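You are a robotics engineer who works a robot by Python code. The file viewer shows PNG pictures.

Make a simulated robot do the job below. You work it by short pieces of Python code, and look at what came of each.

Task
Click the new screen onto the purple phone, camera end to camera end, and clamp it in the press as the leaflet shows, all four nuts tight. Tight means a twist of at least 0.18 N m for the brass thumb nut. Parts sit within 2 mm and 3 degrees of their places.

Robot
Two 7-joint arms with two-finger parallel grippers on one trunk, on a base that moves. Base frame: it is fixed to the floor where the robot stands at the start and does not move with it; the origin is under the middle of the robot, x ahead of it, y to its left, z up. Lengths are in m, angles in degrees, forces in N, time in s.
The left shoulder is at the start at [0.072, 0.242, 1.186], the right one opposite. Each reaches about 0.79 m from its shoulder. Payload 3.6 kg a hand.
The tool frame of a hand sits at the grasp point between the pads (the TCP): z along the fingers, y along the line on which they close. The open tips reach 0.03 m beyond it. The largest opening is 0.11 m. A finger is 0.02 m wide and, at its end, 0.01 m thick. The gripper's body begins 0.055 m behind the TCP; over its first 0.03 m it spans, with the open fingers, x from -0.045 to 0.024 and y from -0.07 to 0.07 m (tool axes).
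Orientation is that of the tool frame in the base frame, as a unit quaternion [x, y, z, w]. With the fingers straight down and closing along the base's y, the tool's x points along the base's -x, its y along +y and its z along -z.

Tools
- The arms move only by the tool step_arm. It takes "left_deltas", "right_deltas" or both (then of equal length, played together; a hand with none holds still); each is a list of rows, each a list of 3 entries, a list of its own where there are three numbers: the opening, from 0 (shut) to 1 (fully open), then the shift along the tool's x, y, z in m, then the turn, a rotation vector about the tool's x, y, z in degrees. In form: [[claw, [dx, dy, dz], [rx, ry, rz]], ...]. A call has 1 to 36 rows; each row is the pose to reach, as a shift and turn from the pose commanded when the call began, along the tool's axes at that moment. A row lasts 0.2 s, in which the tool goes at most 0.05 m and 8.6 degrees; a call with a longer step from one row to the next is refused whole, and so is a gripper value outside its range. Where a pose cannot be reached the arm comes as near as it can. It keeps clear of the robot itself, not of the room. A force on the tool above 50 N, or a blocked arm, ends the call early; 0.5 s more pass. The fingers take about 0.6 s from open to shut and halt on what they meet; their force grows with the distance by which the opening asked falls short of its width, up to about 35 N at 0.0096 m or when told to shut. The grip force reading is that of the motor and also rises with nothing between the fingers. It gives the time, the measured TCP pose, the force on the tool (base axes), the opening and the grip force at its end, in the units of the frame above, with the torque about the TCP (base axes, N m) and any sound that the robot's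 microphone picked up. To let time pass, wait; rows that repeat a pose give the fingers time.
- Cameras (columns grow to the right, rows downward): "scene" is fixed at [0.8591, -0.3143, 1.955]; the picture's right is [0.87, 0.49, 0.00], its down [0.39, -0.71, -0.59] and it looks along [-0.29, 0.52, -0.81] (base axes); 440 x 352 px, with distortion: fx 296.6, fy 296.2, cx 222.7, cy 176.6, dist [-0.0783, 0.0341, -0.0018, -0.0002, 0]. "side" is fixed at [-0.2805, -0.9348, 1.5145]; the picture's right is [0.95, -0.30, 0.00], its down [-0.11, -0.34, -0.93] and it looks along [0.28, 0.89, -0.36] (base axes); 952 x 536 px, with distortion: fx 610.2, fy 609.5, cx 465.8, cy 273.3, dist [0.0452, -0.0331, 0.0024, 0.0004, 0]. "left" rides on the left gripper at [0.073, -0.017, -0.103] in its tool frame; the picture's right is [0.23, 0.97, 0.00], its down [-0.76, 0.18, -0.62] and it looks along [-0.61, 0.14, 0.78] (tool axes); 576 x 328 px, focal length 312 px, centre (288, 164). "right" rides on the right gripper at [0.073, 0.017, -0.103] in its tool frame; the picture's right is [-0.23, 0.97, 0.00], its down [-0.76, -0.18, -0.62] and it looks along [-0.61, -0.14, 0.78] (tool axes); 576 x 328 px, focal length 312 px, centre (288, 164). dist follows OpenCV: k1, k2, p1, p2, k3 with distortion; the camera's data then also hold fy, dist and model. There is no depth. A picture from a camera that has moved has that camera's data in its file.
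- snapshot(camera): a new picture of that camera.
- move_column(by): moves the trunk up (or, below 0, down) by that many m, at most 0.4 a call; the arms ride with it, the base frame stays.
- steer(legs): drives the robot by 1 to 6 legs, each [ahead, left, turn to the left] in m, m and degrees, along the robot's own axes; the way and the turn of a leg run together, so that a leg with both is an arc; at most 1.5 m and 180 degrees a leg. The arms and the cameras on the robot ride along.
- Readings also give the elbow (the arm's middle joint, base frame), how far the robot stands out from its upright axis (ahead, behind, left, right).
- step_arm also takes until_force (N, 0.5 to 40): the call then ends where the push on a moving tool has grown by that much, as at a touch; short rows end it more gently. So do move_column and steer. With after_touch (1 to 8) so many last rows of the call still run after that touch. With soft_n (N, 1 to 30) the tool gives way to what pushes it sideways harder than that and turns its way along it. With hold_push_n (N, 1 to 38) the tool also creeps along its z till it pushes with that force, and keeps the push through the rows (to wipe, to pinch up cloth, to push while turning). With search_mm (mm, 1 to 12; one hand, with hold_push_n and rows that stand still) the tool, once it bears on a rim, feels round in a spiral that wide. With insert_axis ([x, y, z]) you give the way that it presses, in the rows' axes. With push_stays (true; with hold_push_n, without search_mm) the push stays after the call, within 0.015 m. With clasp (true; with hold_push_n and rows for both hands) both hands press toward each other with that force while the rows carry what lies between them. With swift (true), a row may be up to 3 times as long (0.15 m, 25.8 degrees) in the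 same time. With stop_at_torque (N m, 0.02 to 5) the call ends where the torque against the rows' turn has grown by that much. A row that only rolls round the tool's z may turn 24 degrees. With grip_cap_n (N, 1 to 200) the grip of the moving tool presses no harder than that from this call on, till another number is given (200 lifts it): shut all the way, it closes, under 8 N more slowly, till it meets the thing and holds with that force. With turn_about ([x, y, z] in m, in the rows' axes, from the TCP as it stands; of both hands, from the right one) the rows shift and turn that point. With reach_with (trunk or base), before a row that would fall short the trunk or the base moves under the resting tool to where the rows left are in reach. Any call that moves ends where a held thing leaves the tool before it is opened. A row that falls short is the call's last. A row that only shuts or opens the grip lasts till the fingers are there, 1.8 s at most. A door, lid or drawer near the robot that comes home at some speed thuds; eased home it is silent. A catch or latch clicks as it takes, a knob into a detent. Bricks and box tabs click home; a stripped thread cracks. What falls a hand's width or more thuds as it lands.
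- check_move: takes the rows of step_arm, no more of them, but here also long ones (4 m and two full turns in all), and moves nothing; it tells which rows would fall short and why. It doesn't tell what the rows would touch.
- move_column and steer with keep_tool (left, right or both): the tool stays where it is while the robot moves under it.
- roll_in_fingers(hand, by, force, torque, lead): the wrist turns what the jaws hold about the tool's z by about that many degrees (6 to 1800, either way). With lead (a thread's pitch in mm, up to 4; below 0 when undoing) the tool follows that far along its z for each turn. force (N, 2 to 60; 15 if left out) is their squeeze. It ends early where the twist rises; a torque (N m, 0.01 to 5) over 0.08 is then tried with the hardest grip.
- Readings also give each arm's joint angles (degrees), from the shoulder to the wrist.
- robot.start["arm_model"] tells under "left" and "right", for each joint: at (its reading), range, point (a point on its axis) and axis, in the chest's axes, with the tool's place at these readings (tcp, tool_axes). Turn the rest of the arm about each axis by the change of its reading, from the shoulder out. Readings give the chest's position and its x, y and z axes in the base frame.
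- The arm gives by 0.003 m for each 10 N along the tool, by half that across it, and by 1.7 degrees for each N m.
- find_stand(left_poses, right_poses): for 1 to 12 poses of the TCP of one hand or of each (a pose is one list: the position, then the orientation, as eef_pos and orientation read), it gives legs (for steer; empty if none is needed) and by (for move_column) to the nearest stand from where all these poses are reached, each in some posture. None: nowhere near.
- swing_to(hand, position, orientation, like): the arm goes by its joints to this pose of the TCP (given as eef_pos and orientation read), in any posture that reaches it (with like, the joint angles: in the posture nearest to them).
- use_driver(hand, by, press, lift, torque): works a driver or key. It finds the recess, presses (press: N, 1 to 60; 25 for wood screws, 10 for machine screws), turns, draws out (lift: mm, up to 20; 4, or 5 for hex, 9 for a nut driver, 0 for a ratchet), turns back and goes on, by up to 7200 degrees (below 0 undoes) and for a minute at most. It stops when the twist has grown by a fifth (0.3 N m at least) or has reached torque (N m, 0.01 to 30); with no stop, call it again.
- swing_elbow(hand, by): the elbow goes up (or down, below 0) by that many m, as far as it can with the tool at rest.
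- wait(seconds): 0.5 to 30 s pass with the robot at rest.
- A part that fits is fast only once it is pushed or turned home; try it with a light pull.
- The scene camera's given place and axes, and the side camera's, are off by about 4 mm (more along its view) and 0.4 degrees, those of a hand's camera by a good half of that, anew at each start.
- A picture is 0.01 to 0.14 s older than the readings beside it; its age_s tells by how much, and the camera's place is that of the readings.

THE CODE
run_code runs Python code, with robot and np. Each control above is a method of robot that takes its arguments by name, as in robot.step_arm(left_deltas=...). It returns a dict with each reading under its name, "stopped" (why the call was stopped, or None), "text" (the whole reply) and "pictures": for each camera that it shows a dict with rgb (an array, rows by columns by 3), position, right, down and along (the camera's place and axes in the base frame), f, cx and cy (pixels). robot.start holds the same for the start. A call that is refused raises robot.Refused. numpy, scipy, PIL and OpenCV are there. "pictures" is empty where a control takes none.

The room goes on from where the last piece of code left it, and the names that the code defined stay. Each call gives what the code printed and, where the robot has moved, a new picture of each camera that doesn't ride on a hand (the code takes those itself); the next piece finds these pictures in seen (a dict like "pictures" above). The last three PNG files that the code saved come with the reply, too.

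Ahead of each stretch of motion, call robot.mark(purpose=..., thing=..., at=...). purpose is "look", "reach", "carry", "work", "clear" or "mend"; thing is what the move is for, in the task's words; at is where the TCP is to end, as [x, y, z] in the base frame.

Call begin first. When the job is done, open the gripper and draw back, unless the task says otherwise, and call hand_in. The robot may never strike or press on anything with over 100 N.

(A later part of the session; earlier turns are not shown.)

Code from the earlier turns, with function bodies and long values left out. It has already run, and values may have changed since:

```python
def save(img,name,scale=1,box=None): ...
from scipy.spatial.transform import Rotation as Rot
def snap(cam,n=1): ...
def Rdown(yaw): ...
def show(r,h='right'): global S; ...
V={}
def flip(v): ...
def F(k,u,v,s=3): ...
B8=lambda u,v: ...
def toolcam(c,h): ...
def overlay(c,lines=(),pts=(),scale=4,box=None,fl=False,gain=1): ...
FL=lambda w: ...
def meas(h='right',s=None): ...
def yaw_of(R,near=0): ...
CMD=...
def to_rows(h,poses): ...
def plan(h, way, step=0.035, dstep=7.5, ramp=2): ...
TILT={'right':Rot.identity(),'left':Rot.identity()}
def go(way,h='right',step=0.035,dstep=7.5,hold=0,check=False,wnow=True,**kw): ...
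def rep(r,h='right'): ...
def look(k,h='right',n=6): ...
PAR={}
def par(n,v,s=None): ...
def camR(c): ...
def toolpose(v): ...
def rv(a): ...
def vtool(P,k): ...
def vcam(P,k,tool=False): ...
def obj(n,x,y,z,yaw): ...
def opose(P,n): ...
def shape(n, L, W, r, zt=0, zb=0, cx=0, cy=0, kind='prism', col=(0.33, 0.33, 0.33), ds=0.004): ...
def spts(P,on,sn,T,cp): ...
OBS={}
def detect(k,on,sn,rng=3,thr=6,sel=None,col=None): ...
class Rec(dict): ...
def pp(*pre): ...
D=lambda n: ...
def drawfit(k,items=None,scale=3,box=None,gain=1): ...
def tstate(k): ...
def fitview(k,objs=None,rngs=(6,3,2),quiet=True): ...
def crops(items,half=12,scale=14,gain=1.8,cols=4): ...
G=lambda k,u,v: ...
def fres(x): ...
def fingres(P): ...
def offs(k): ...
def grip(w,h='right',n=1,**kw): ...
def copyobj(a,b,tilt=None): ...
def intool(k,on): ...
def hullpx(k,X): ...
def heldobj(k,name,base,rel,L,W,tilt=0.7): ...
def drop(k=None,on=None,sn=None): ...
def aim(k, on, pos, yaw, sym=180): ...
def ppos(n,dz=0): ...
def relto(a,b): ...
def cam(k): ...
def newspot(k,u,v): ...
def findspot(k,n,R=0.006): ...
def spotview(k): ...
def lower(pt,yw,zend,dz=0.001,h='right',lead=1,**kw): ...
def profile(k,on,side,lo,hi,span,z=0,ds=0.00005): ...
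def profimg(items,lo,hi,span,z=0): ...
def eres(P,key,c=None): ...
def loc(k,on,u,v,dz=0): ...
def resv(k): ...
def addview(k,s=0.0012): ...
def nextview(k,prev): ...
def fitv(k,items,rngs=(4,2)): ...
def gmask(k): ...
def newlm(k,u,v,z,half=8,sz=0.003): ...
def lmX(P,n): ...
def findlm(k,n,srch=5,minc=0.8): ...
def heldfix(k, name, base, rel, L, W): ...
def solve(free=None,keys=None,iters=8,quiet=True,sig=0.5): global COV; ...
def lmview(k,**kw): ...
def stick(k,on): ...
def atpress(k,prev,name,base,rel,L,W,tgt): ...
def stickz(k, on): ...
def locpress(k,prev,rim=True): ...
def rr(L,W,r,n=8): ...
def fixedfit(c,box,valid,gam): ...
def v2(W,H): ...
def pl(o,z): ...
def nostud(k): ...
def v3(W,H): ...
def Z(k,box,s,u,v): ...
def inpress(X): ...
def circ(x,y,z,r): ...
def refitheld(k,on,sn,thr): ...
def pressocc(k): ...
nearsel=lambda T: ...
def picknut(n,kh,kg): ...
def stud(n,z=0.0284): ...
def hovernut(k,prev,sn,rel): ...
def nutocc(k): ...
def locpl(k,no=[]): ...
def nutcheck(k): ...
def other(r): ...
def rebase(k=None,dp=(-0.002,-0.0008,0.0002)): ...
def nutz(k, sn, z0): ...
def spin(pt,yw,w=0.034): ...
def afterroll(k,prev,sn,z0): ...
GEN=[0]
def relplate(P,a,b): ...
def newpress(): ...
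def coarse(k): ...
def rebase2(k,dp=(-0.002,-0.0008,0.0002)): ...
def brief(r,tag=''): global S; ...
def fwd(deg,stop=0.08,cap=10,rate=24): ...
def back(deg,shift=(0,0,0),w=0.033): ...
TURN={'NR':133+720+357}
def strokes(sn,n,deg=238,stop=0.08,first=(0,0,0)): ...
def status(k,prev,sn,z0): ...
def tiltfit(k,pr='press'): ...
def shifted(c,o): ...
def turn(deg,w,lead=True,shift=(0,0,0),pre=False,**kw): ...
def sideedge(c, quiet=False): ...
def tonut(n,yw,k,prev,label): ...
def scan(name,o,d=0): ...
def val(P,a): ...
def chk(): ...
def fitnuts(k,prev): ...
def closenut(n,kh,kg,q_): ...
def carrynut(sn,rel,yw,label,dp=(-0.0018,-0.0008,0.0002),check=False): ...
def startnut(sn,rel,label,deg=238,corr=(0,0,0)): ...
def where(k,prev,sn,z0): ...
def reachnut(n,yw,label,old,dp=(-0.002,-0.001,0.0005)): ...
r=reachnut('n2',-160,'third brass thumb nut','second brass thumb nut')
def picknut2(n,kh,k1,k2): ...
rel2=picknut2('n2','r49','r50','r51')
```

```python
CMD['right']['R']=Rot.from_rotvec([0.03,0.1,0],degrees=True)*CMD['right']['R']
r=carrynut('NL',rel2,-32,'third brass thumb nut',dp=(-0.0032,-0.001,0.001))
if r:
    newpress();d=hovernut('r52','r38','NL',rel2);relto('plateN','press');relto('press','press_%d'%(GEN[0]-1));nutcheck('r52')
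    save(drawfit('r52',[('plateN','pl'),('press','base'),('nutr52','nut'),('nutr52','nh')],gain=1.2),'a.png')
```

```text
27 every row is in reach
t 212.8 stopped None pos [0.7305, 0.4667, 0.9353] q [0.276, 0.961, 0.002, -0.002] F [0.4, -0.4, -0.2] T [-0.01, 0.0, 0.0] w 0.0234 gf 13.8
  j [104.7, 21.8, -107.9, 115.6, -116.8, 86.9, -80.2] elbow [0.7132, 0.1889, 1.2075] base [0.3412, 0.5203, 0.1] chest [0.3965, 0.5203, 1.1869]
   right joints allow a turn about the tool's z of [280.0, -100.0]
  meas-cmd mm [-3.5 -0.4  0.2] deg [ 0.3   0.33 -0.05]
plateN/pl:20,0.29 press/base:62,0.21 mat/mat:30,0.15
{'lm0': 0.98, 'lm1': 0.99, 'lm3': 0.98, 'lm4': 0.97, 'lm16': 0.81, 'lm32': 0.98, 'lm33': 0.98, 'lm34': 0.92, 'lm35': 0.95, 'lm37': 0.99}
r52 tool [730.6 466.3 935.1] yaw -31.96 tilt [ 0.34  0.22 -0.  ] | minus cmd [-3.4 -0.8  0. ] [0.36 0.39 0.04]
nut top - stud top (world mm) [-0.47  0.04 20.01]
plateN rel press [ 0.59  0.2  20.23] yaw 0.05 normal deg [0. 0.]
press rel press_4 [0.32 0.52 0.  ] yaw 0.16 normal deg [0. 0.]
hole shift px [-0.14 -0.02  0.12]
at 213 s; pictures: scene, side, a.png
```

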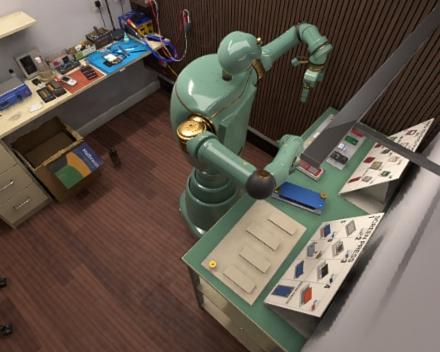

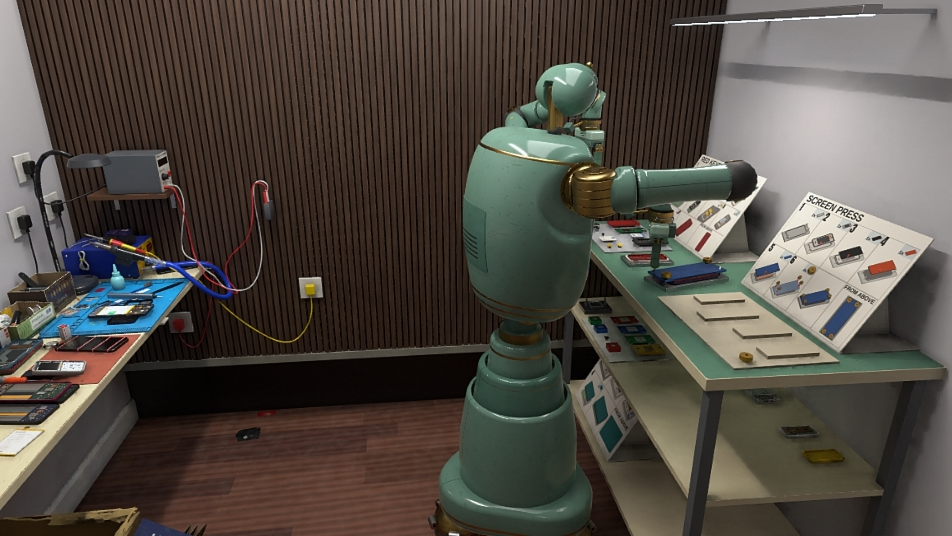

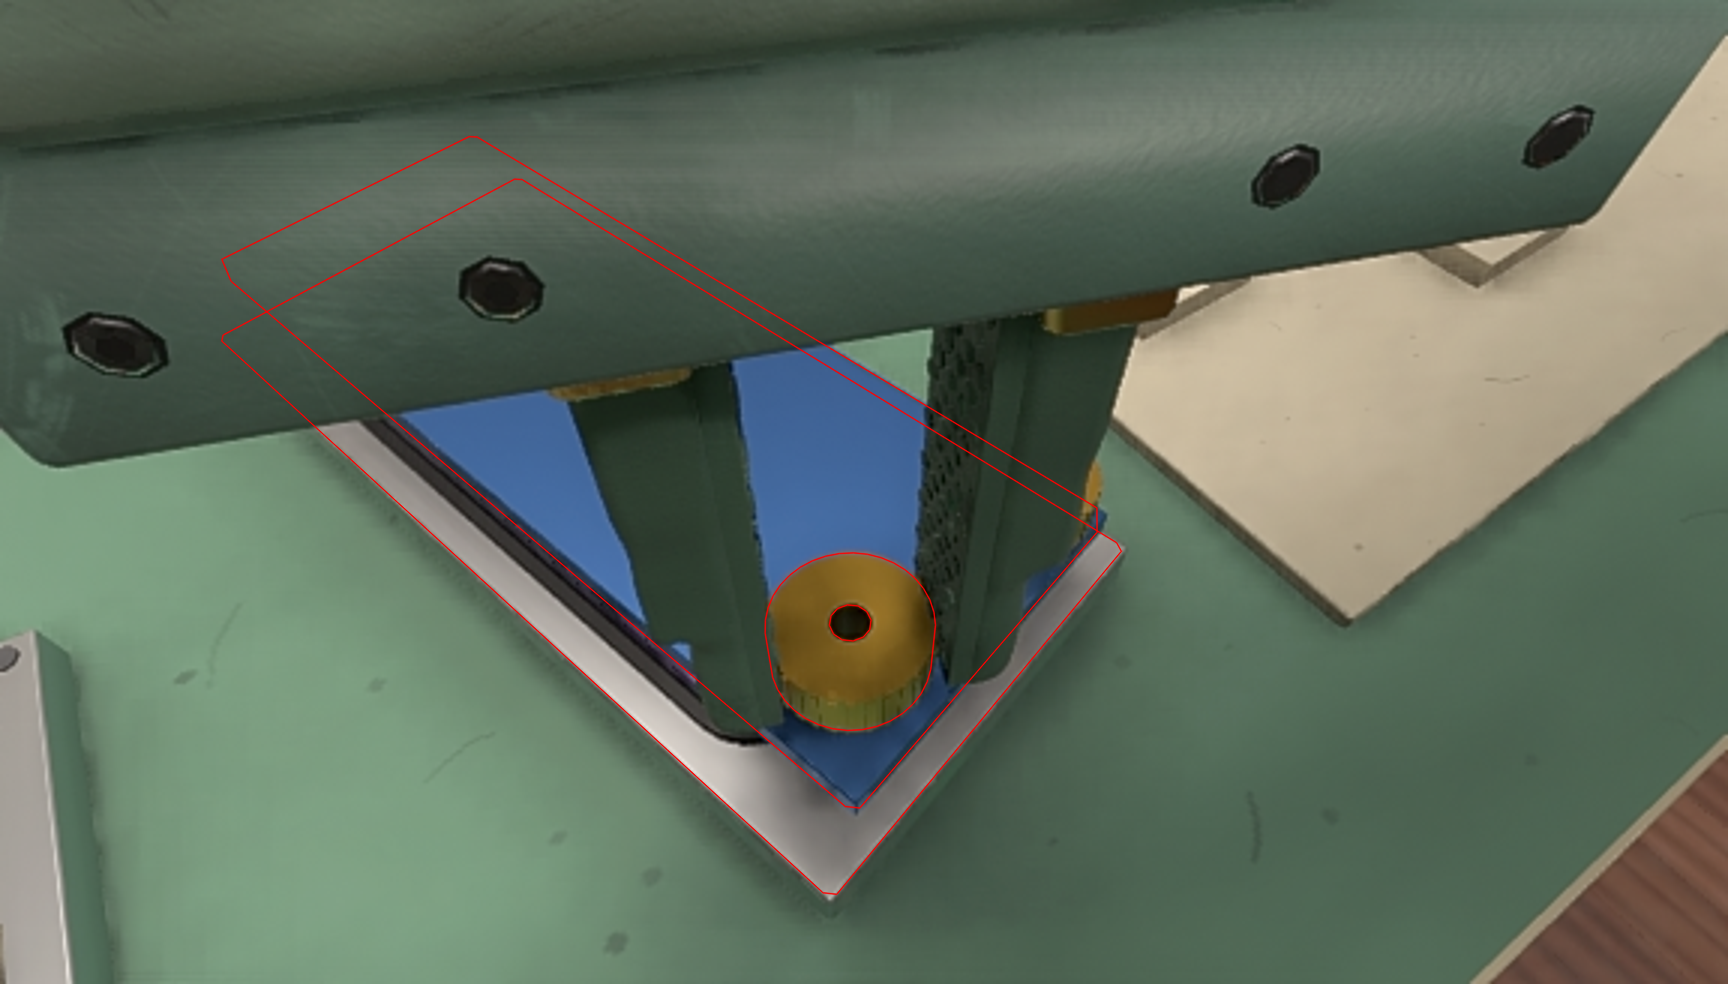

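```python
c=CMD['right'];c['R']=Rot.from_rotvec([0.22,0.05,0],degrees=True)*c['R']
pt=c['p']-[d[0]*0.8,d[1]*0.8,d[2]-0.0104]
r=lower(pt,c['yaw'],pt[2]-0.003,dz=0.001,lead=1,until_force=3)
d=hovernut('r53','r52','NL',rel2);nutcheck('r53');nutz('r53','NL',0.0105)
if r['stopped'] and 0.009<d[2]<0.0115 and np.linalg.norm(d[:2])<0.001:
    CMD['right']['p'][2]=pt[2]
    r=startnut('NL',rel2,'third brass thumb nut',corr=(-d[0]*0.4,-d[1]*0.4,0))
    z=where('r54','r53','NL',0.0098)
else: save(drawfit('r53',[('plateN','pl'),('press','base'),('nutr53','nut'),('nutr53','nh')],gain=1.2),'a.png')
```

```text
t 215.7 stopped stopped in row 12 (right hand): the force on the tool changed by as much as was asked; the commanded pose now lies on the row's line, as far along as the tool got pos [0.7295, 0.4673, 0.9245] q [0.276, 0.961, -0.001, 0.001] F [-0.4, -0.6, -2.6] T [-0.02, -0.01, 0.04] w 0.0234 gf 14.0
  j [103.9, 21.2, -108.8, 115.1, -117.8, 86.5, -79.7] elbow [0.7182, 0.1933, 1.2025] base [0.3412, 0.5202, 0.1] chest [0.3965, 0.5202, 1.1869]
   right joints allow a turn about the tool's z of [280.0, -100.0]
   stopped in row 12 (right hand) the force on the tool changed by as much as was asked; the commanded pose now lies on the row's line, as far along as the tool got
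  meas-cmd mm [-4.9  0.3  2. ] deg [-0.12  0.09 -0.05]
plateN/pl:14,0.22 press/base:54,0.17 mat/mat:28,0.18
{'lm0': 0.99, 'lm1': 0.99, 'lm3': 0.97, 'lm4': 0.97, 'lm32': 0.99, 'lm33': 0.98, 'lm34': 0.88, 'lm35': 0.93}
r53 tool [730.9 466.3 926.4] yaw -31.96 tilt [-0.15 -0.02 -0.  ] | minus cmd [-3.5 -0.7  3.9] [-0.13  0.15  0.04]
nut top - stud top (world mm) [ 0.09  0.11 11.3 ]
hole shift px [-0.1  -0.04  0.12]
NL nut top over stud top 11.32 rest px [ 0.2  -0.02  0.15]
t 219.2 stopped None pos [0.7301, 0.4648, 0.9267] q [-0.707, 0.707, -0.001, 0.0] F [1.4, 0.9, 1.5] T [0.0, 0.01, -0.01] w 0.0234 gf 13.4
  j [74.2, 22.9, -77.3, 115.0, -154.6, 127.3, 132.5] elbow [0.6914, 0.1793, 1.067] base [0.3412, 0.5202, 0.1] chest [0.3963, 0.5204, 1.187]
   right joints allow a turn about the tool's z of [40.0, -330.0]
  meas-cmd mm [-4.7 -1.2  1.2] deg [-0.06  0.09 -0.  ]
['t: 219.2', "right joints allow a turn about the tool's z of: [40.0, -330.0]"]
plateN/pl:56,0.06 press/base:15,0.07
{'lm2': 0.89, 'lm35': 0.98}
r54 tool [731.3 465.  925.6] yaw -270.02 tilt [-0.28  0.01 -0.  ] | minus cmd [-3.5 -1.   0.1] [-0.26  0.18 -0.02]
tcp - stud top [-0.06 -0.78 33.17]
NL nut top over stud top 10.02 rest px [-0.26  0.01  0.13]
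at 219 s; pictures: scene, side, a.png
```

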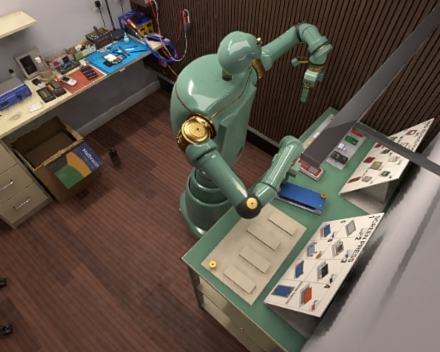

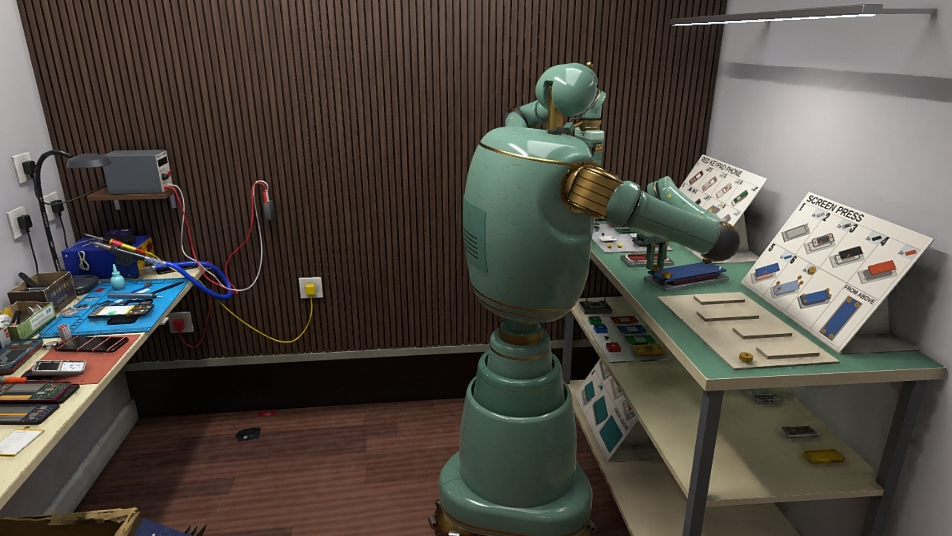

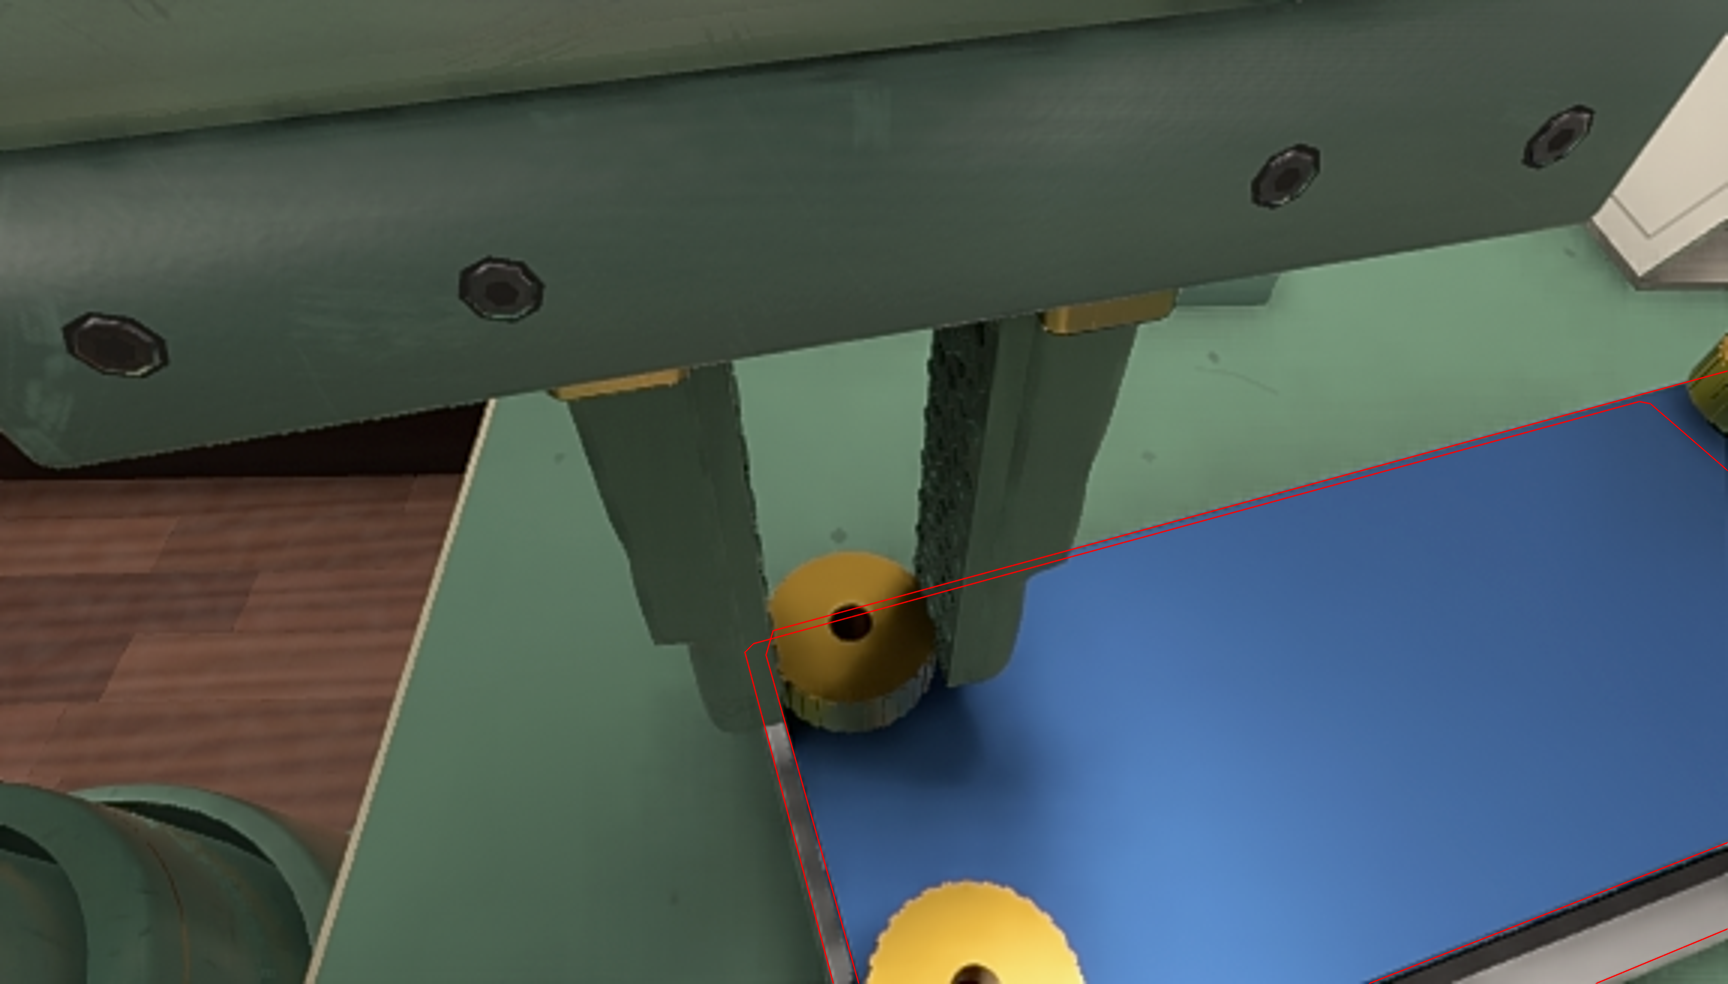

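```python
back(250,(0.0001,0.0007,0.0006));r,dd=fwd(238);TURN['NL']+=dd
if not(r['stopped'] or r.get('heard') or np.linalg.norm(r['right_force'])>7): r=strokes('NL',3)
z=where('r55','r54','NL',0.0076)
```

```text
back t 222.2 [729.5 466.5 925.5] yaw -20 j7 -89.3 el 1.2254 F [0.2, 0.3, 0.1] T [0.04, -0.03, -0.01] w 0.0323  
fwd 238 t 225.6 [730.9 465.2 924.7] yaw -258 j7 126.8 el 1.0847 F [0.9, 1.8, 4.4] T [0.03, -0.07, -0.02] w 0.0237  
back t 229.1 [730.4 464.7 923.5] yaw -20 j7 -89.0 el 1.2269 F [0.2, 0.3, -0.1] T [-0.01, 0.01, 0.03] w 0.0329  
fwd 238 t 232.2 [730.4 464.2 924. ] yaw -259 j7 128.1 el 1.091 F [-1.3, -1.6, 3.7] T [0.01, -0.01, 0.04] w 0.0237  
back t 235.3 [730.3 466.4 922. ] yaw -20 j7 -88.7 el 1.2324 F [0.2, 0.0, 0.3] T [-0.03, 0.03, 0.0] w 0.0328  
fwd 238 t 238.6 [732.3 466.8 922.1] yaw -258 j7 128.4 el 1.0933 F [-1.5, -3.2, 0.5] T [-0.11, -0.07, 0.02] w 0.0234  
back t 241.4 [729.5 467.1 924. ] yaw -20 j7 -88.6 el 1.2335 F [0.2, -0.8, -0.3] T [0.01, 0.03, 0.01] w 0.0327  
fwd 238 t 244.4 [731.2 465.  922.5] yaw -258 j7 128.8 el 1.0954 F [0.0, -1.4, 0.1] T [-0.09, -0.01, 0.0] w 0.0236  
NL turns 3.31
plateN/pl:37,0.12 press/base:2,0.10
{'lm0': 0.97, 'lm1': 0.99, 'lm4': 0.94, 'lm16': 0.83, 'lm35': 0.97}
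r55 tool [731.5 465.6 923.1] yaw -257.92 tilt [-0.62  0.1  -0.  ] | minus cmd [-3.4 -1.1 -0.4] [-0.6   0.27  0.07]
tcp - stud top [ 0.15 -0.05 30.68]
NL nut top over stud top 7.36 rest px [-0.58 -0.21  0.19]
at 244 s; pictures: scene, side, a.png
```

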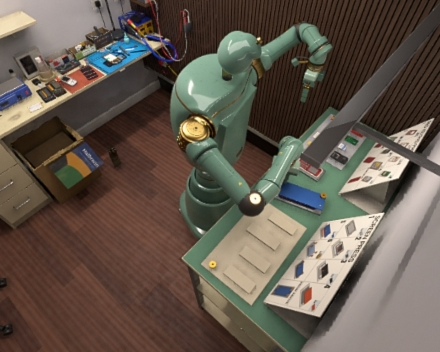

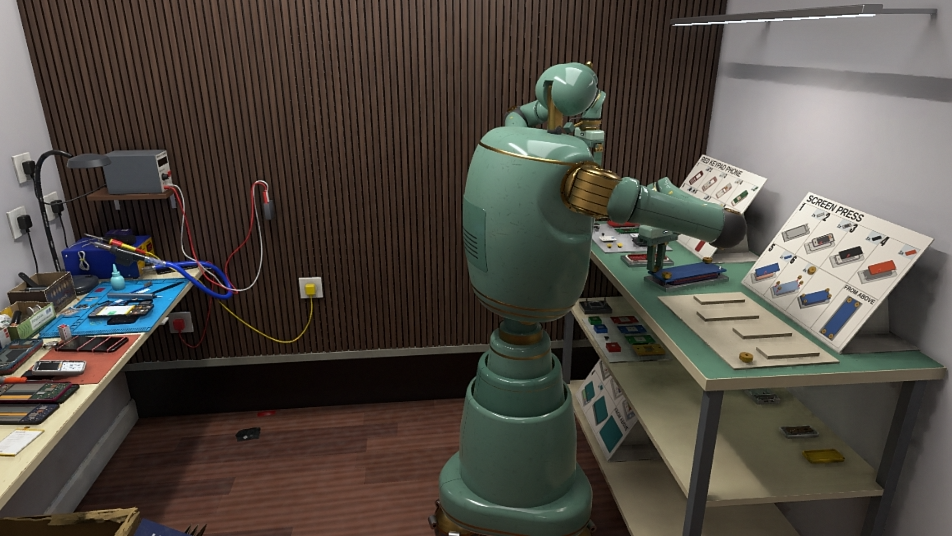

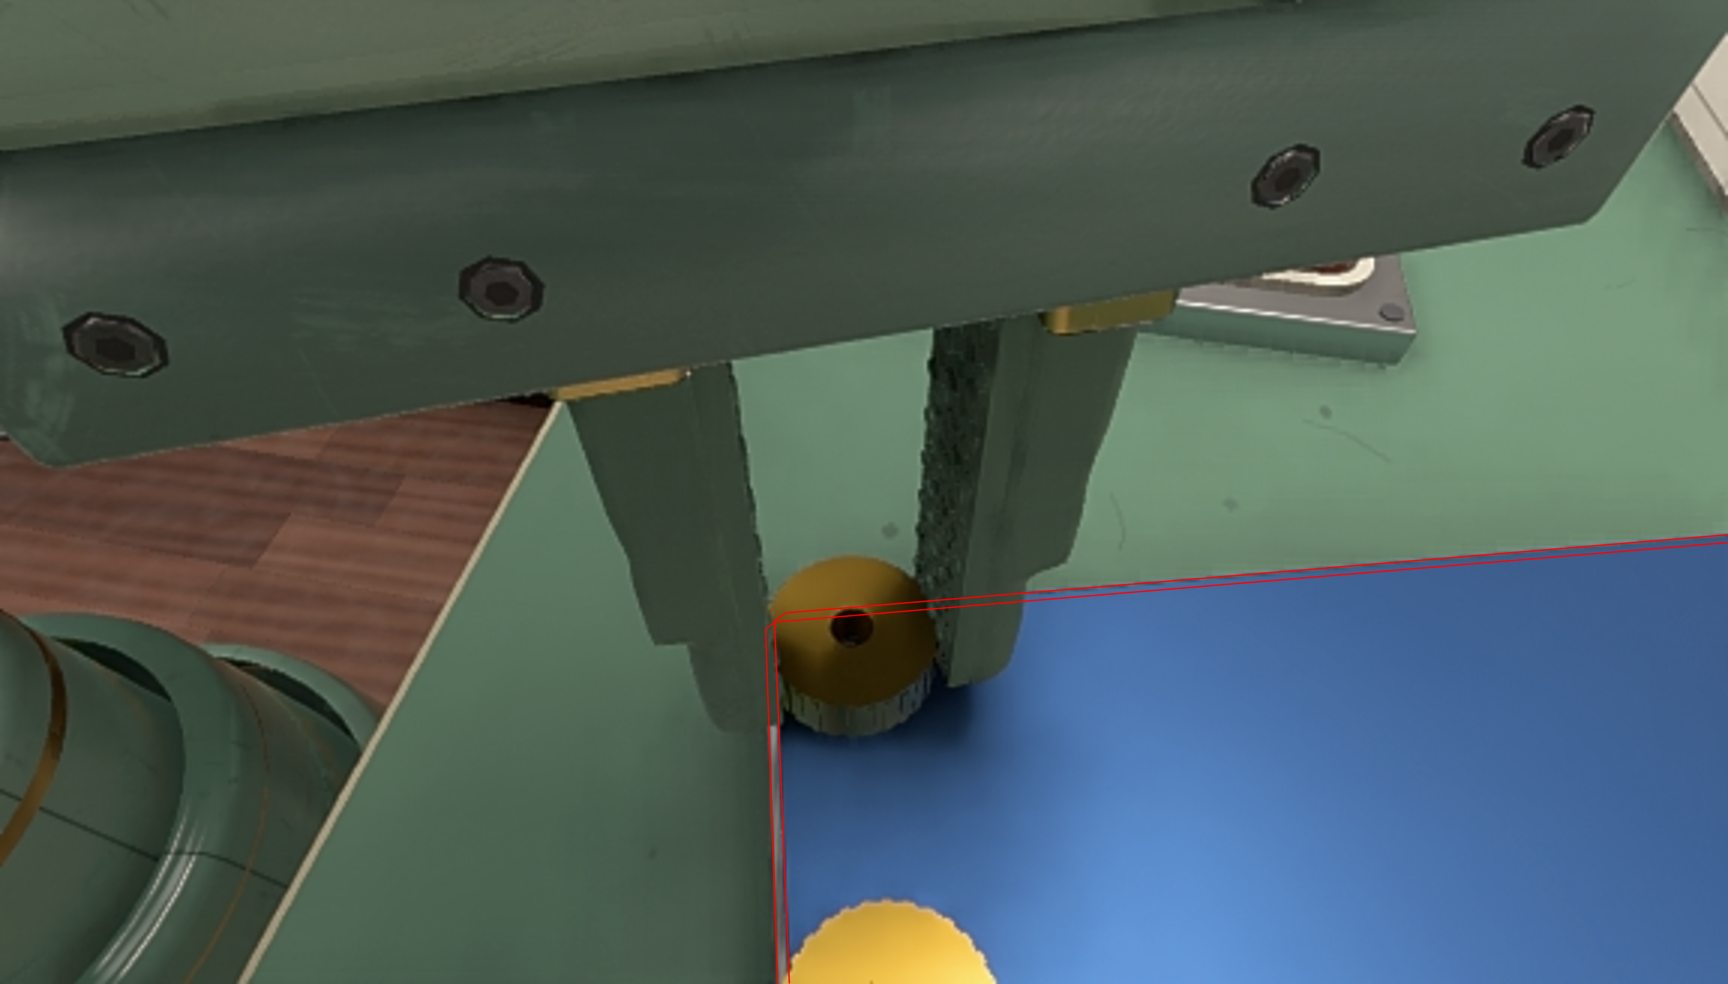

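```python
r=strokes('NL',1,deg=214,first=(-0.0001,-0.0002,-0.0003))
z=where('r56','r55','NL',0.0069);relto('plateN','press')
if not(r['stopped'] or r.get('heard')):
    c=CMD['right'];c['R']=Rot.from_rotvec([-0.2,0.05,0],degrees=True)*c['R']
    r=reachnut('n1',-150,'fourth brass thumb nut','third brass thumb nut',dp=(-0.0032,-0.001,0))
    if r:
        fitnuts('r57','r51');intool('r57','n1');save(drawfit('r57',[('n1','nut'),('n1','nh')],gain=1.2),'a.png')
        sd7=shifted(snap('side',6),(0.88,-3.87));save(overlay(sd7,scale=12,box=(640,252,735,295)),'b.png')
```

```text
back t 247.1 [729.  465.7 923.1] yaw -44 j7 -65.4 el 1.2233 F [0.4, -0.2, 1.0] T [0.02, 0.01, 0.0] w 0.0328  
fwd 214 t 250.6 [731.1 465.8 921.2] yaw -258 j7 129.3 el 1.0994 F [0.2, -2.0, 1.4] T [-0.06, 0.03, 0.01] w 0.0249  
NL turns 3.9
plateN/pl:36,0.19 press/base:5,0.11
{'lm0': 0.98, 'lm1': 0.99, 'lm4': 0.95, 'lm16': 0.86, 'lm35': 0.97}
r56 tool [731.3 465.1 922.4] yaw -258.28 tilt [-0.59  0.04 -0.  ] | minus cmd [-3.5 -1.4 -0.1] [-0.57  0.2  -0.29]
tcp - stud top [-0.01 -0.59 30.04]
NL nut top over stud top 5.97 rest px [-0.16 -0.15  0.16]
plateN rel press [ 0.34 -0.12 19.96] yaw 0.01 normal deg [0. 0.]
21 every row is in reach
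t 251.3 stopped None pos [0.7302, 0.4653, 0.921] q [0.778, -0.628, 0.002, 0.003] F [-0.2, 0.5, -0.3] T [0.0, 0.01, -0.03] w 0.0396 gf 0.2
  j [81.1, 23.7, -85.6, 114.7, -144.3, 116.0, 129.0] elbow [0.7017, 0.1763, 1.0994] base [0.3412, 0.5203, 0.1] chest [0.397, 0.5188, 1.1874]
   left_mean force [-0.04, 0.1, -0.12]
   right_mean force [0.15, -0.86, 0.23]
   right joints allow a turn about the tool's z of [60.0, -320.0]
  meas-cmd mm [-4.6 -1.2 -1.6] deg [-0.19  0.16  0.18]
t 255.9 stopped None pos [0.6505, -0.0001, 0.9197] q [0.966, 0.258, 0.001, -0.001] F [0.7, 0.0, 0.2] T [-0.01, 0.02, -0.04] w 0.0396 gf 0.1
  j [90.1, 103.4, -97.7, 115.3, -121.0, 89.1, -43.8] elbow [0.3725, -0.0316, 1.189] base [0.3412, 0.5203, 0.1] chest [0.3967, 0.5187, 1.1877]
   right joints allow a turn about the tool's z of [220.0, -130.0]
  meas-cmd mm [-3.  -1.5 -2.1] deg [ 0.16  0.09 -0.09]
{}
mat/mat:5,0.06 n1/nut:35,0.16 n1/nh:12,0.14
r57 tool [650.1  -0.1 920.3] yaw -150.03 tilt [ 0.23 -0.17  0.  ] | minus cmd [-3.4 -1.4 -1.5] [ 0.25  0.   -0.02]
n1 in tool [ 0.18 -0.15 48.5 ] [-0.18 -0.22 29.97]
at 256 s; pictures: scene, side, a.png, b.png
```

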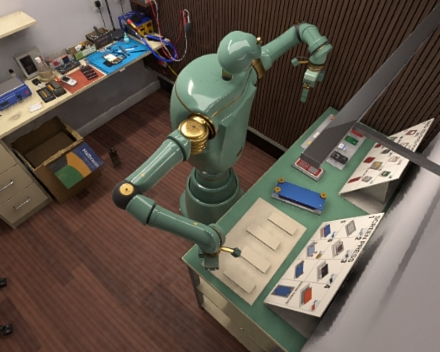

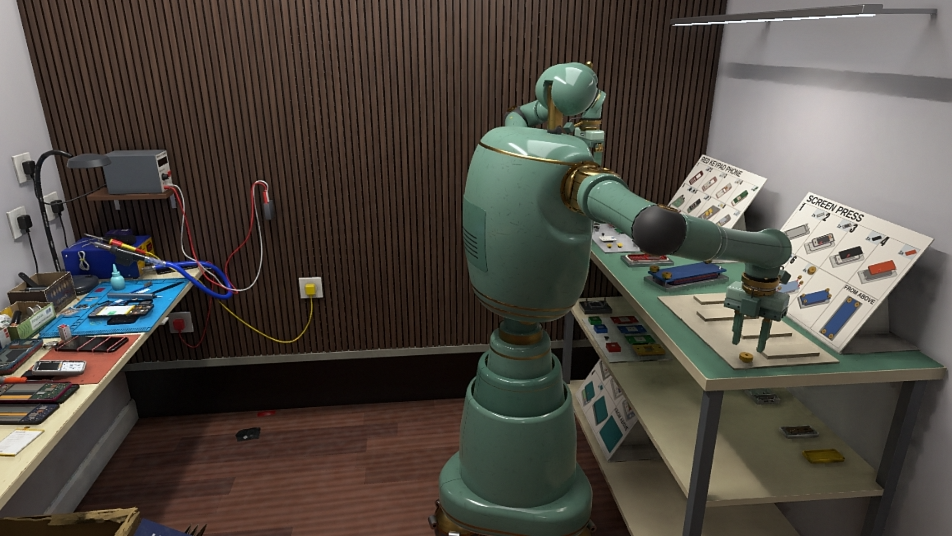

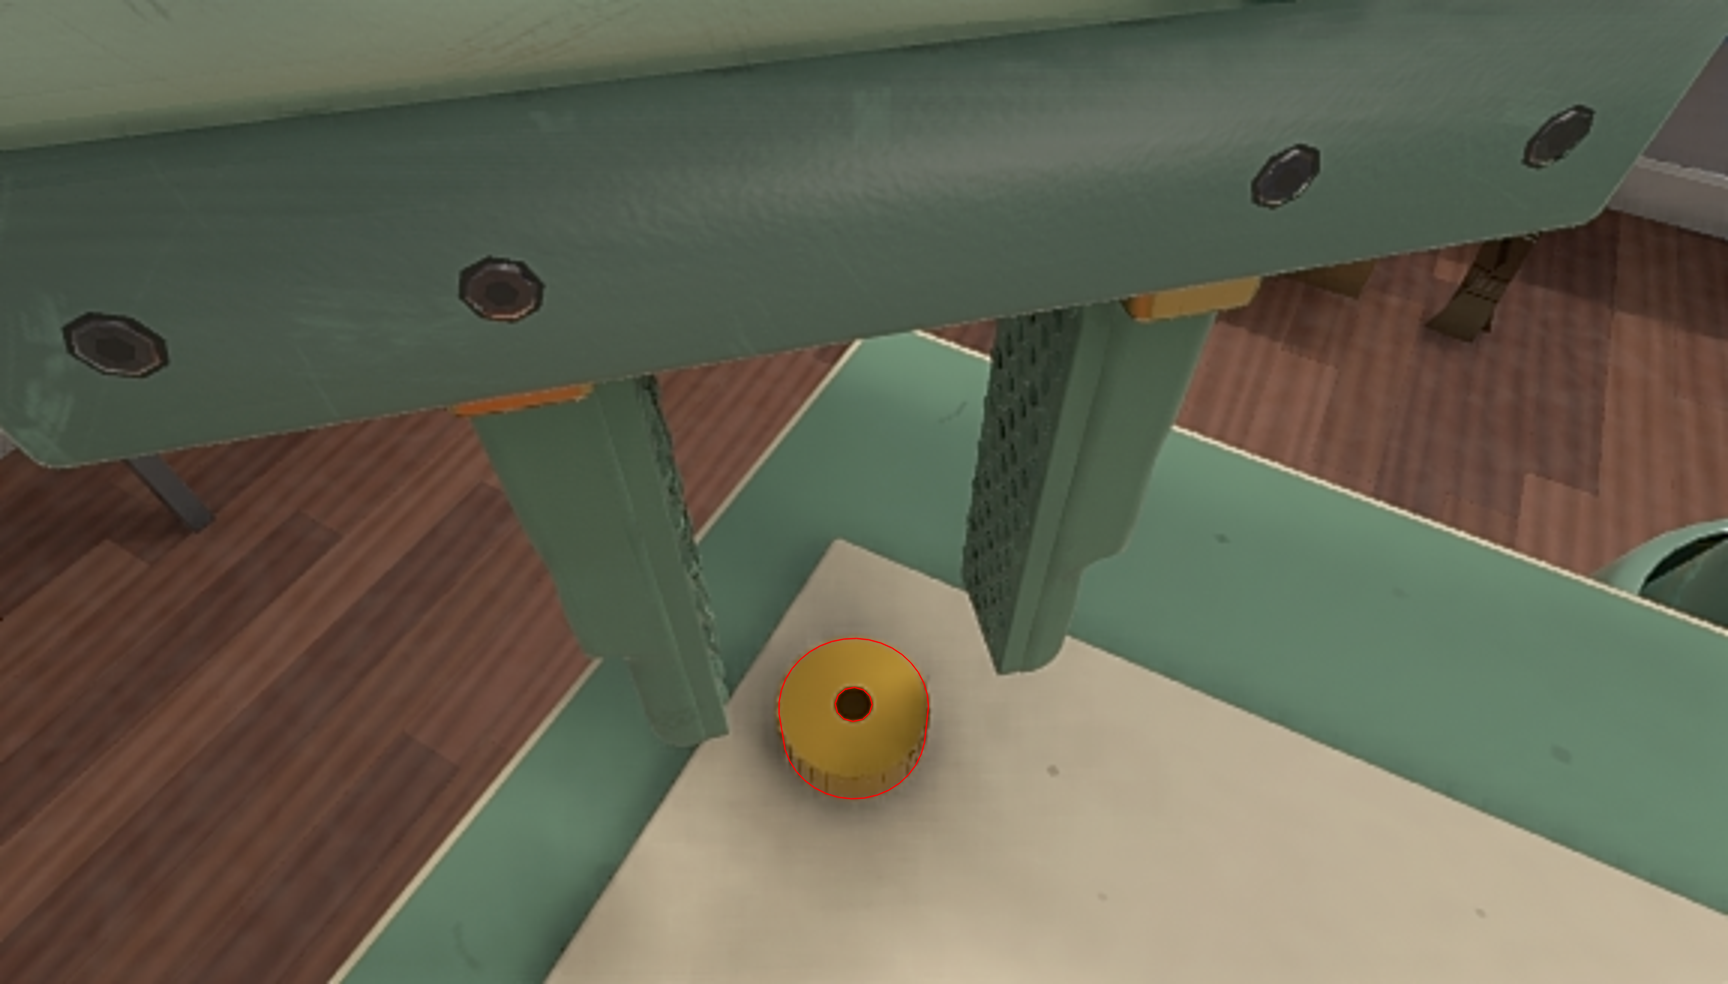

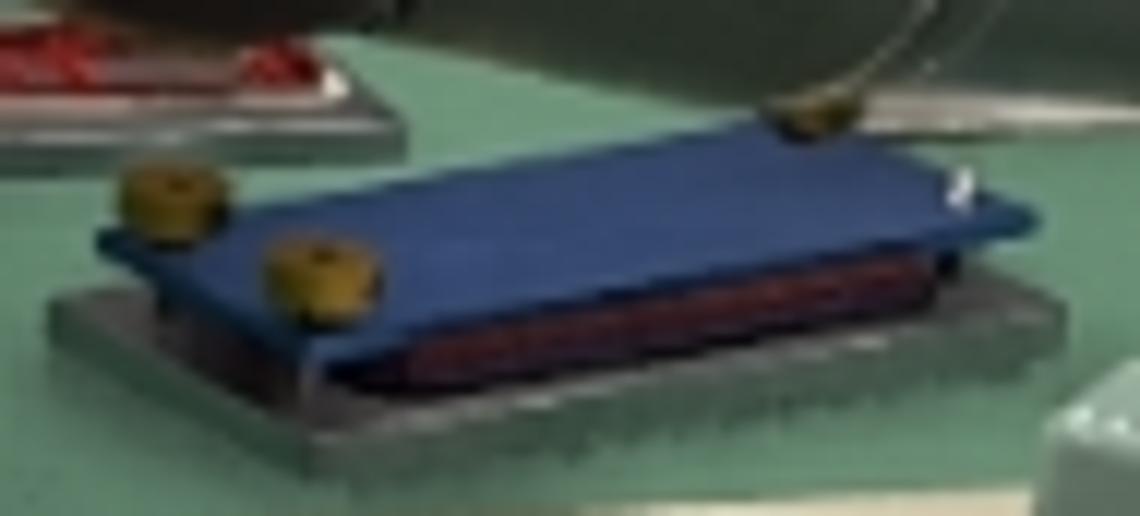

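```python
rel1=picknut2('n1','r57','r58','r59')
if rel1 is not None and np.linalg.norm(rel1[0][:2])<0.0015:
    r=carrynut('FR',rel1,-50,'fourth brass thumb nut',dp=(-0.0045,-0.0015,-0.0015))
    if r:
        newpress();d=hovernut('r60','r44','FR',rel1);relto('plateN','press');relto('press','press_%d'%(GEN[0]-1));nutcheck('r60')
        save(drawfit('r60',[('plateN','pl'),('press','base'),('nutr60','nut'),('nutr60','nh')],gain=1.2),'a.png')
```

```text
t 257.1 stopped None pos [0.6488, 0.0004, 0.8943] q [0.966, 0.258, 0.001, 0.002] F [-0.3, -0.2, -0.1] T [-0.01, 0.01, 0.02] w 0.0396 gf 0.0
  j [88.3, 101.9, -101.2, 114.4, -121.1, 82.6, -40.0] elbow [0.3808, -0.0335, 1.1845] base [0.3412, 0.5203, 0.1] chest [0.3968, 0.5187, 1.1877]
   right joints allow a turn about the tool's z of [220.0, -130.0]
  meas-cmd mm [-4.9 -1.4 -1.5] deg [-0.17 -0.   -0.09]
{}
mat/mat:4,0.05 n1/nut:34,0.21 n1/nh:12,0.10
r58 tool [649.8   1.1 894.2] yaw -150.05 tilt [-0.14 -0.26 -0.  ] | minus cmd [-3.9 -0.7 -1.6] [-0.12 -0.09 -0.05]
n1 in tool [-0.02  0.81 22.42] [ 0.2  -0.22 29.95]
t 258.5 stopped None pos [0.6492, -0.0001, 0.8941] q [0.966, 0.258, 0.0, 0.001] F [-0.6, 0.5, 0.0] T [0.0, -0.01, 0.0] w 0.0254 gf 13.6
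  j [88.2, 101.8, -101.0, 114.1, -121.0, 82.8, -40.3] elbow [0.3792, -0.0347, 1.1844] base [0.3412, 0.5203, 0.1] chest [0.3968, 0.5187, 1.1877]
   right joints allow a turn about the tool's z of [220.0, -130.0]
  meas-cmd mm [-4.8 -1.4 -1.7] deg [-0.09  0.14 -0.09]
mat/mat:2,0.15 n1g/nut:21,0.14 n1g/nh:12,0.06
r59 tool [650.6  -0.1 893.8] yaw -150.07 tilt [-0.1  -0.18 -0.  ] | minus cmd [-3.4 -1.4 -2.1] [-0.08 -0.01 -0.07]
n1g rel n1 [ 0.34 -0.34  0.  ] yaw 0.00 normal deg [0. 0.]
n1g in tool [ 0.05 -0.05 21.94] [ 0.15 -0.15 29.93]
24 every row is in reach
t 263.9 stopped None pos [0.9255, 0.4277, 0.9332] q [0.423, 0.906, 0.002, 0.0] F [-0.3, -0.2, -1.0] T [0.02, 0.01, 0.04] w 0.0254 gf 12.7
  j [95.8, 15.1, -98.3, 66.4, -118.0, 96.7, -108.0] elbow [0.7234, 0.2245, 1.1687] base [0.3412, 0.5203, 0.1] chest [0.3965, 0.5201, 1.1888]
   right joints allow a turn about the tool's z of [300.0, -60.0]
  meas-cmd mm [-3.7 -1.9 -3.7] deg [ 0.23  0.07 -0.05]
plateN/pl:35,0.05
{'lm5': 0.93, 'lm8': 0.94, 'lm26': 0.83, 'lm31': 0.92}
r60 tool [925.6 429.  933.9] yaw -49.95 tilt [ 0.26 -0.05 -0.  ] | minus cmd [-3.6 -0.6 -3. ] [0.28 0.12 0.05]
nut top - stud top (world mm) [ 0.74  0.97 19.54]
plateN rel press [ 0.34 -0.12 19.96] yaw 0.01 normal deg [0. 0.]
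press rel press_5 [ 0.02 -0.41  0.  ] yaw 0.27 normal deg [0. 0.]
hole shift px [-0.07 -0.03  0.04]
at 264 s; pictures: scene, side, a.png
```

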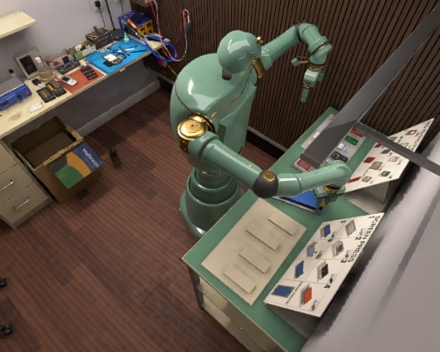

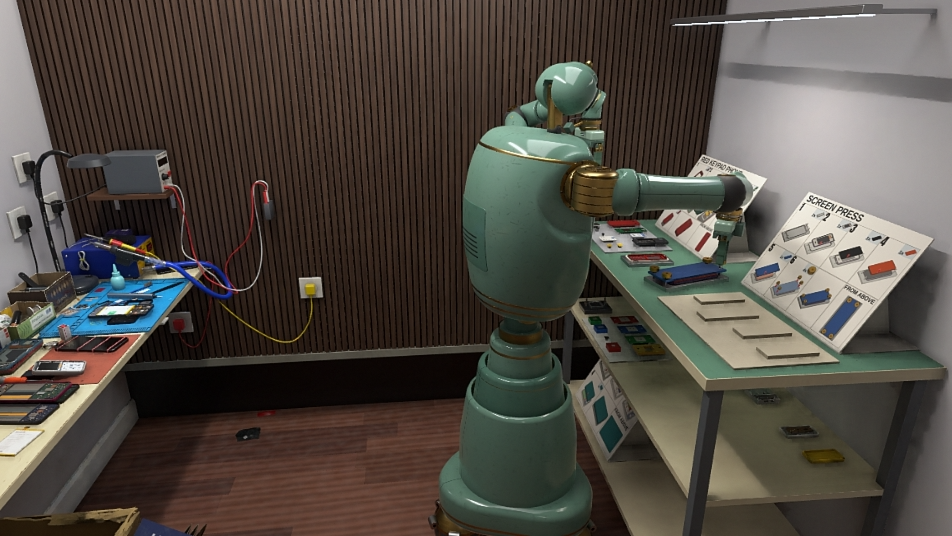

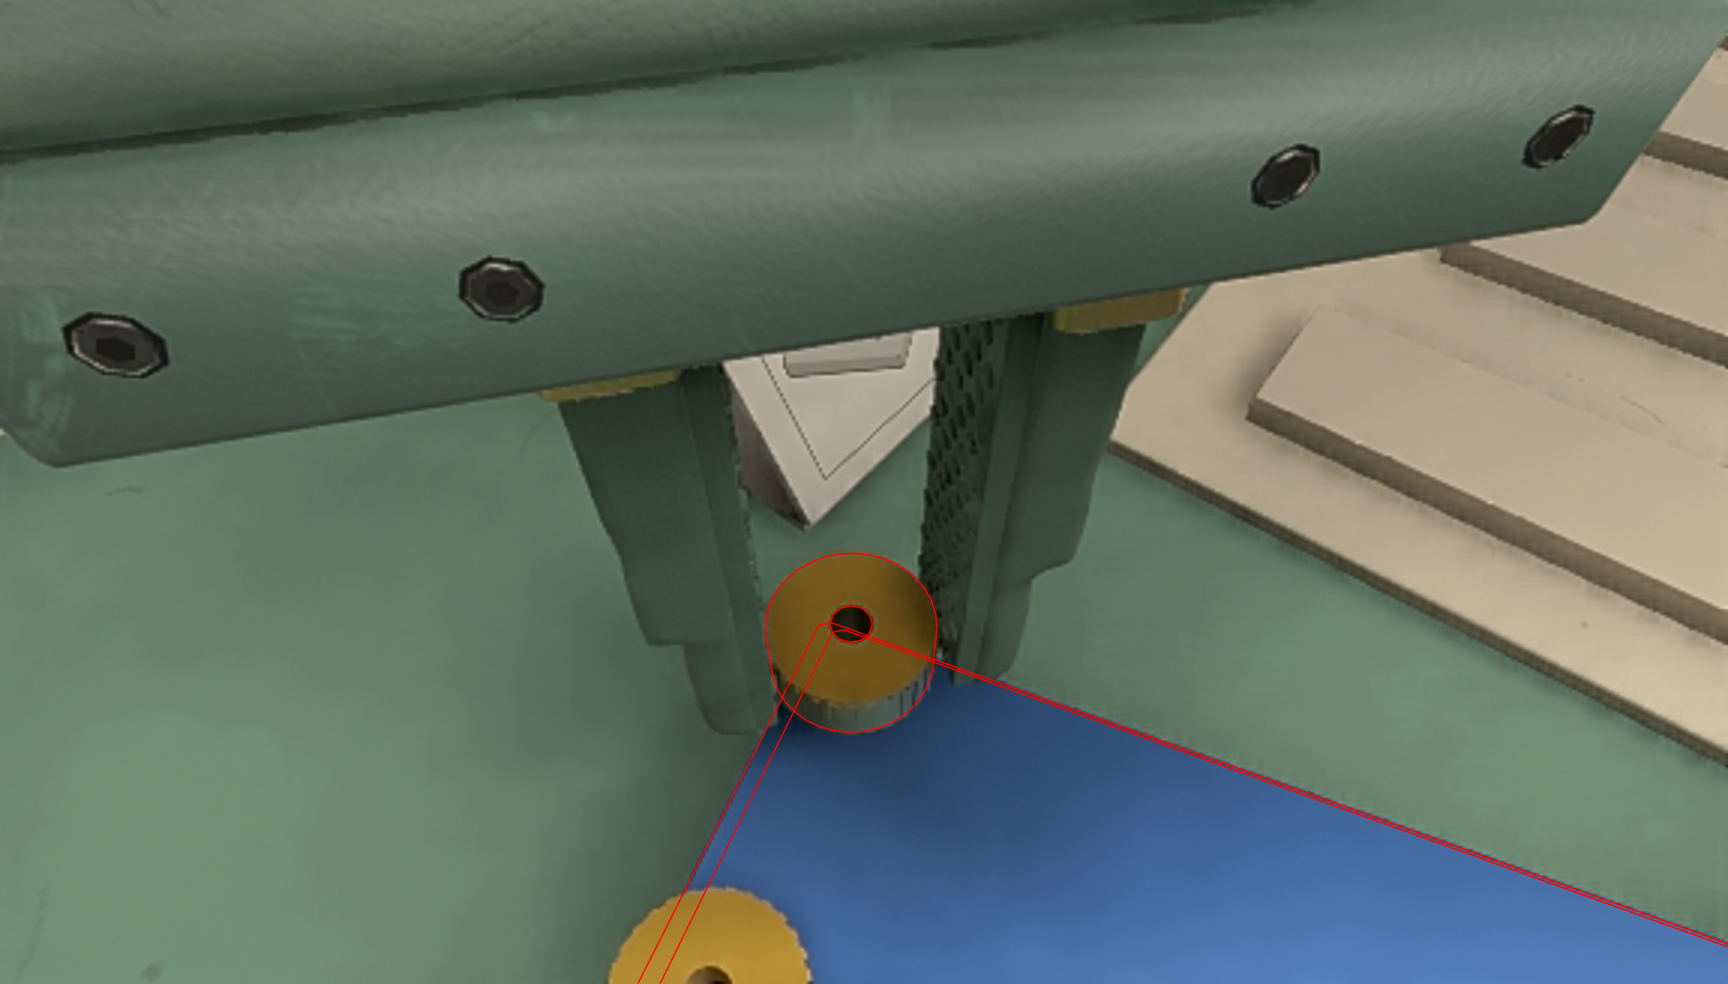

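```python
def nutxy(k,sn,z0):
    n='nxy'+k+sn;obj(n,*(stud(sn)+[0,0,z0]),0);occ=V[k].pop('occ',[])
    for rng in(5,3,2):
        detect(k,n,'nh',rng,thr=25);detect(k,n,'nut',rng,thr=12);ks=[q for q in OBS if q[:2]==(k,n)];solve(free=lambda q:q in(n+'.x',n+'.y'),keys=ks)
    print(sn,[(q[2],len(OBS[q]),round(float(np.median(abs(eres(PAR,q)))),2)) for q in ks],'nut - model stud',((ppos(n)-stud(sn))*1000).round(2));drop(k,n);V[k]['occ']=occ;return ppos(n)
nutxy('r60','FL',0.007)
nutxy('r54','NR',0.007);nutxy('r56','NR',0.007)
```

```text
FL [('nh', 3, 0.24), ('nut', 15, 0.15)] nut - model stud [-0.38 -0.42  7.  ]
NR [('nh', 3, 0.43), ('nut', 16, 0.32)] nut - model stud [-0.45  0.49  7.  ]
NR [('nut', 14, 0.3)] nut - model stud [-0.01  0.    7.  ]
at 264 s; pictures: none, as the robot has not moved
```

```python
bias=np.array([-0.00038,-0.00045,0]);d=d-bias
c=CMD['right'];c['R']=Rot.from_rotvec([0.2,0.05,0],degrees=True)*c['R'];pt=c['p']-[d[0]*0.85,d[1]*0.8,0]
r=lower(pt,c['yaw'],c['p'][2]-0.0028,dz=0.0013,lead=1)
d=hovernut('r61','r60','FR',rel1)-bias;nutcheck('r61');print(d*1000)
if np.linalg.norm(d[:2])<0.0011:
    c=CMD['right'];pt=c['p']-[d[0]*0.8,d[1]*0.8,d[2]-0.0104]
    r=lower(pt,c['yaw'],pt[2]-0.003,dz=0.0009,lead=1,until_force=3)
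    d=hovernut('r62','r61','FR',rel1)-bias;nutcheck('r62');nutz('r62','FR',0.0105)
    if r['stopped'] and 0.009<d[2]<0.0115 and np.linalg.norm(d[:2])<0.001:
        CMD['right']['p'][2]=pt[2]
        t_=robot.check_move(right_deltas=[[0,[0,0,0],[0,0,23.8*(i+1)]] for i in range(10)])['text'];print(t_)
        if 'every row is in reach' in t_:
            r=startnut('FR',rel1,'fourth brass thumb nut',corr=(-d[0]*0.4,-d[1]*0.4,0))
            z=where('r63','r62','FR',0.0098)
    else: save(drawfit('r62',[('plateN','pl'),('press','base'),('nutr62','nut'),('nutr62','nh')],gain=1.2),'a.png')
```

```text
t 264.7 stopped None pos [0.9232, 0.4266, 0.9298] q [0.422, 0.906, -0.001, 0.004] F [0.0, 0.3, -0.2] T [-0.01, -0.06, 0.05] w 0.0254 gf 13.8
  j [95.6, 15.4, -98.6, 67.0, -118.4, 96.4, -107.5] elbow [0.7243, 0.2249, 1.1697] base [0.3412, 0.5203, 0.1] chest [0.3965, 0.5202, 1.1888]
   right joints allow a turn about the tool's z of [300.0, -60.0]
  meas-cmd mm [-5.1 -1.9 -4.3] deg [-0.28 -0.2   0.05]
plateN/pl:34,0.03
{'lm5': 0.92, 'lm8': 0.95, 'lm31': 0.93}
r61 tool [924.4 427.5 930.9] yaw -49.94 tilt [-0.23 -0.28  0.  ] | minus cmd [-3.9 -1.  -3.1] [-0.21 -0.11  0.06]
nut top - stud top (world mm) [-0.23 -0.78 16.54]
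hole shift px [-0.11 -0.04  0.02]
[ 0.1459 -0.331  16.5433]
t 266.7 stopped stopped in row 7 (right hand): the force on the tool changed by as much as was asked; the commanded pose now lies on the row's line, as far along as the tool got pos [0.9248, 0.4277, 0.9257] q [0.422, 0.906, 0.0, 0.004] F [1.6, 1.5, -0.7] T [0.03, 0.0, 0.01] w 0.0254 gf 13.1
  j [95.1, 15.3, -98.7, 66.9, -118.5, 95.9, -107.1] elbow [0.7232, 0.2247, 1.1647] base [0.3412, 0.5203, 0.1] chest [0.3966, 0.5202, 1.1887]
   right joints allow a turn about the tool's z of [300.0, -60.0]
   stopped in row 7 (right hand) the force on the tool changed by as much as was asked; the commanded pose now lies on the row's line, as far along as the tool got
  meas-cmd mm [-3.4 -1.   0.8] deg [-0.17 -0.25  0.05]
plateN/pl:32,0.02
{'lm5': 0.94, 'lm8': 0.93, 'lm26': 0.85, 'lm31': 0.88}
r62 tool [924.2 428.1 926.2] yaw -49.92 tilt [-0.15 -0.25  0.  ] | minus cmd [-3.9 -0.7  1.3] [-0.14 -0.08  0.08]
nut top - stud top (world mm) [-0.5  -0.12 11.83]
hole shift px [ 0.1  -0.18  0.03]
FR nut top over stud top 11.49 rest px [-1.09 -0.02  0.04]
at 267 s; pictures: scene, side, a.png
```

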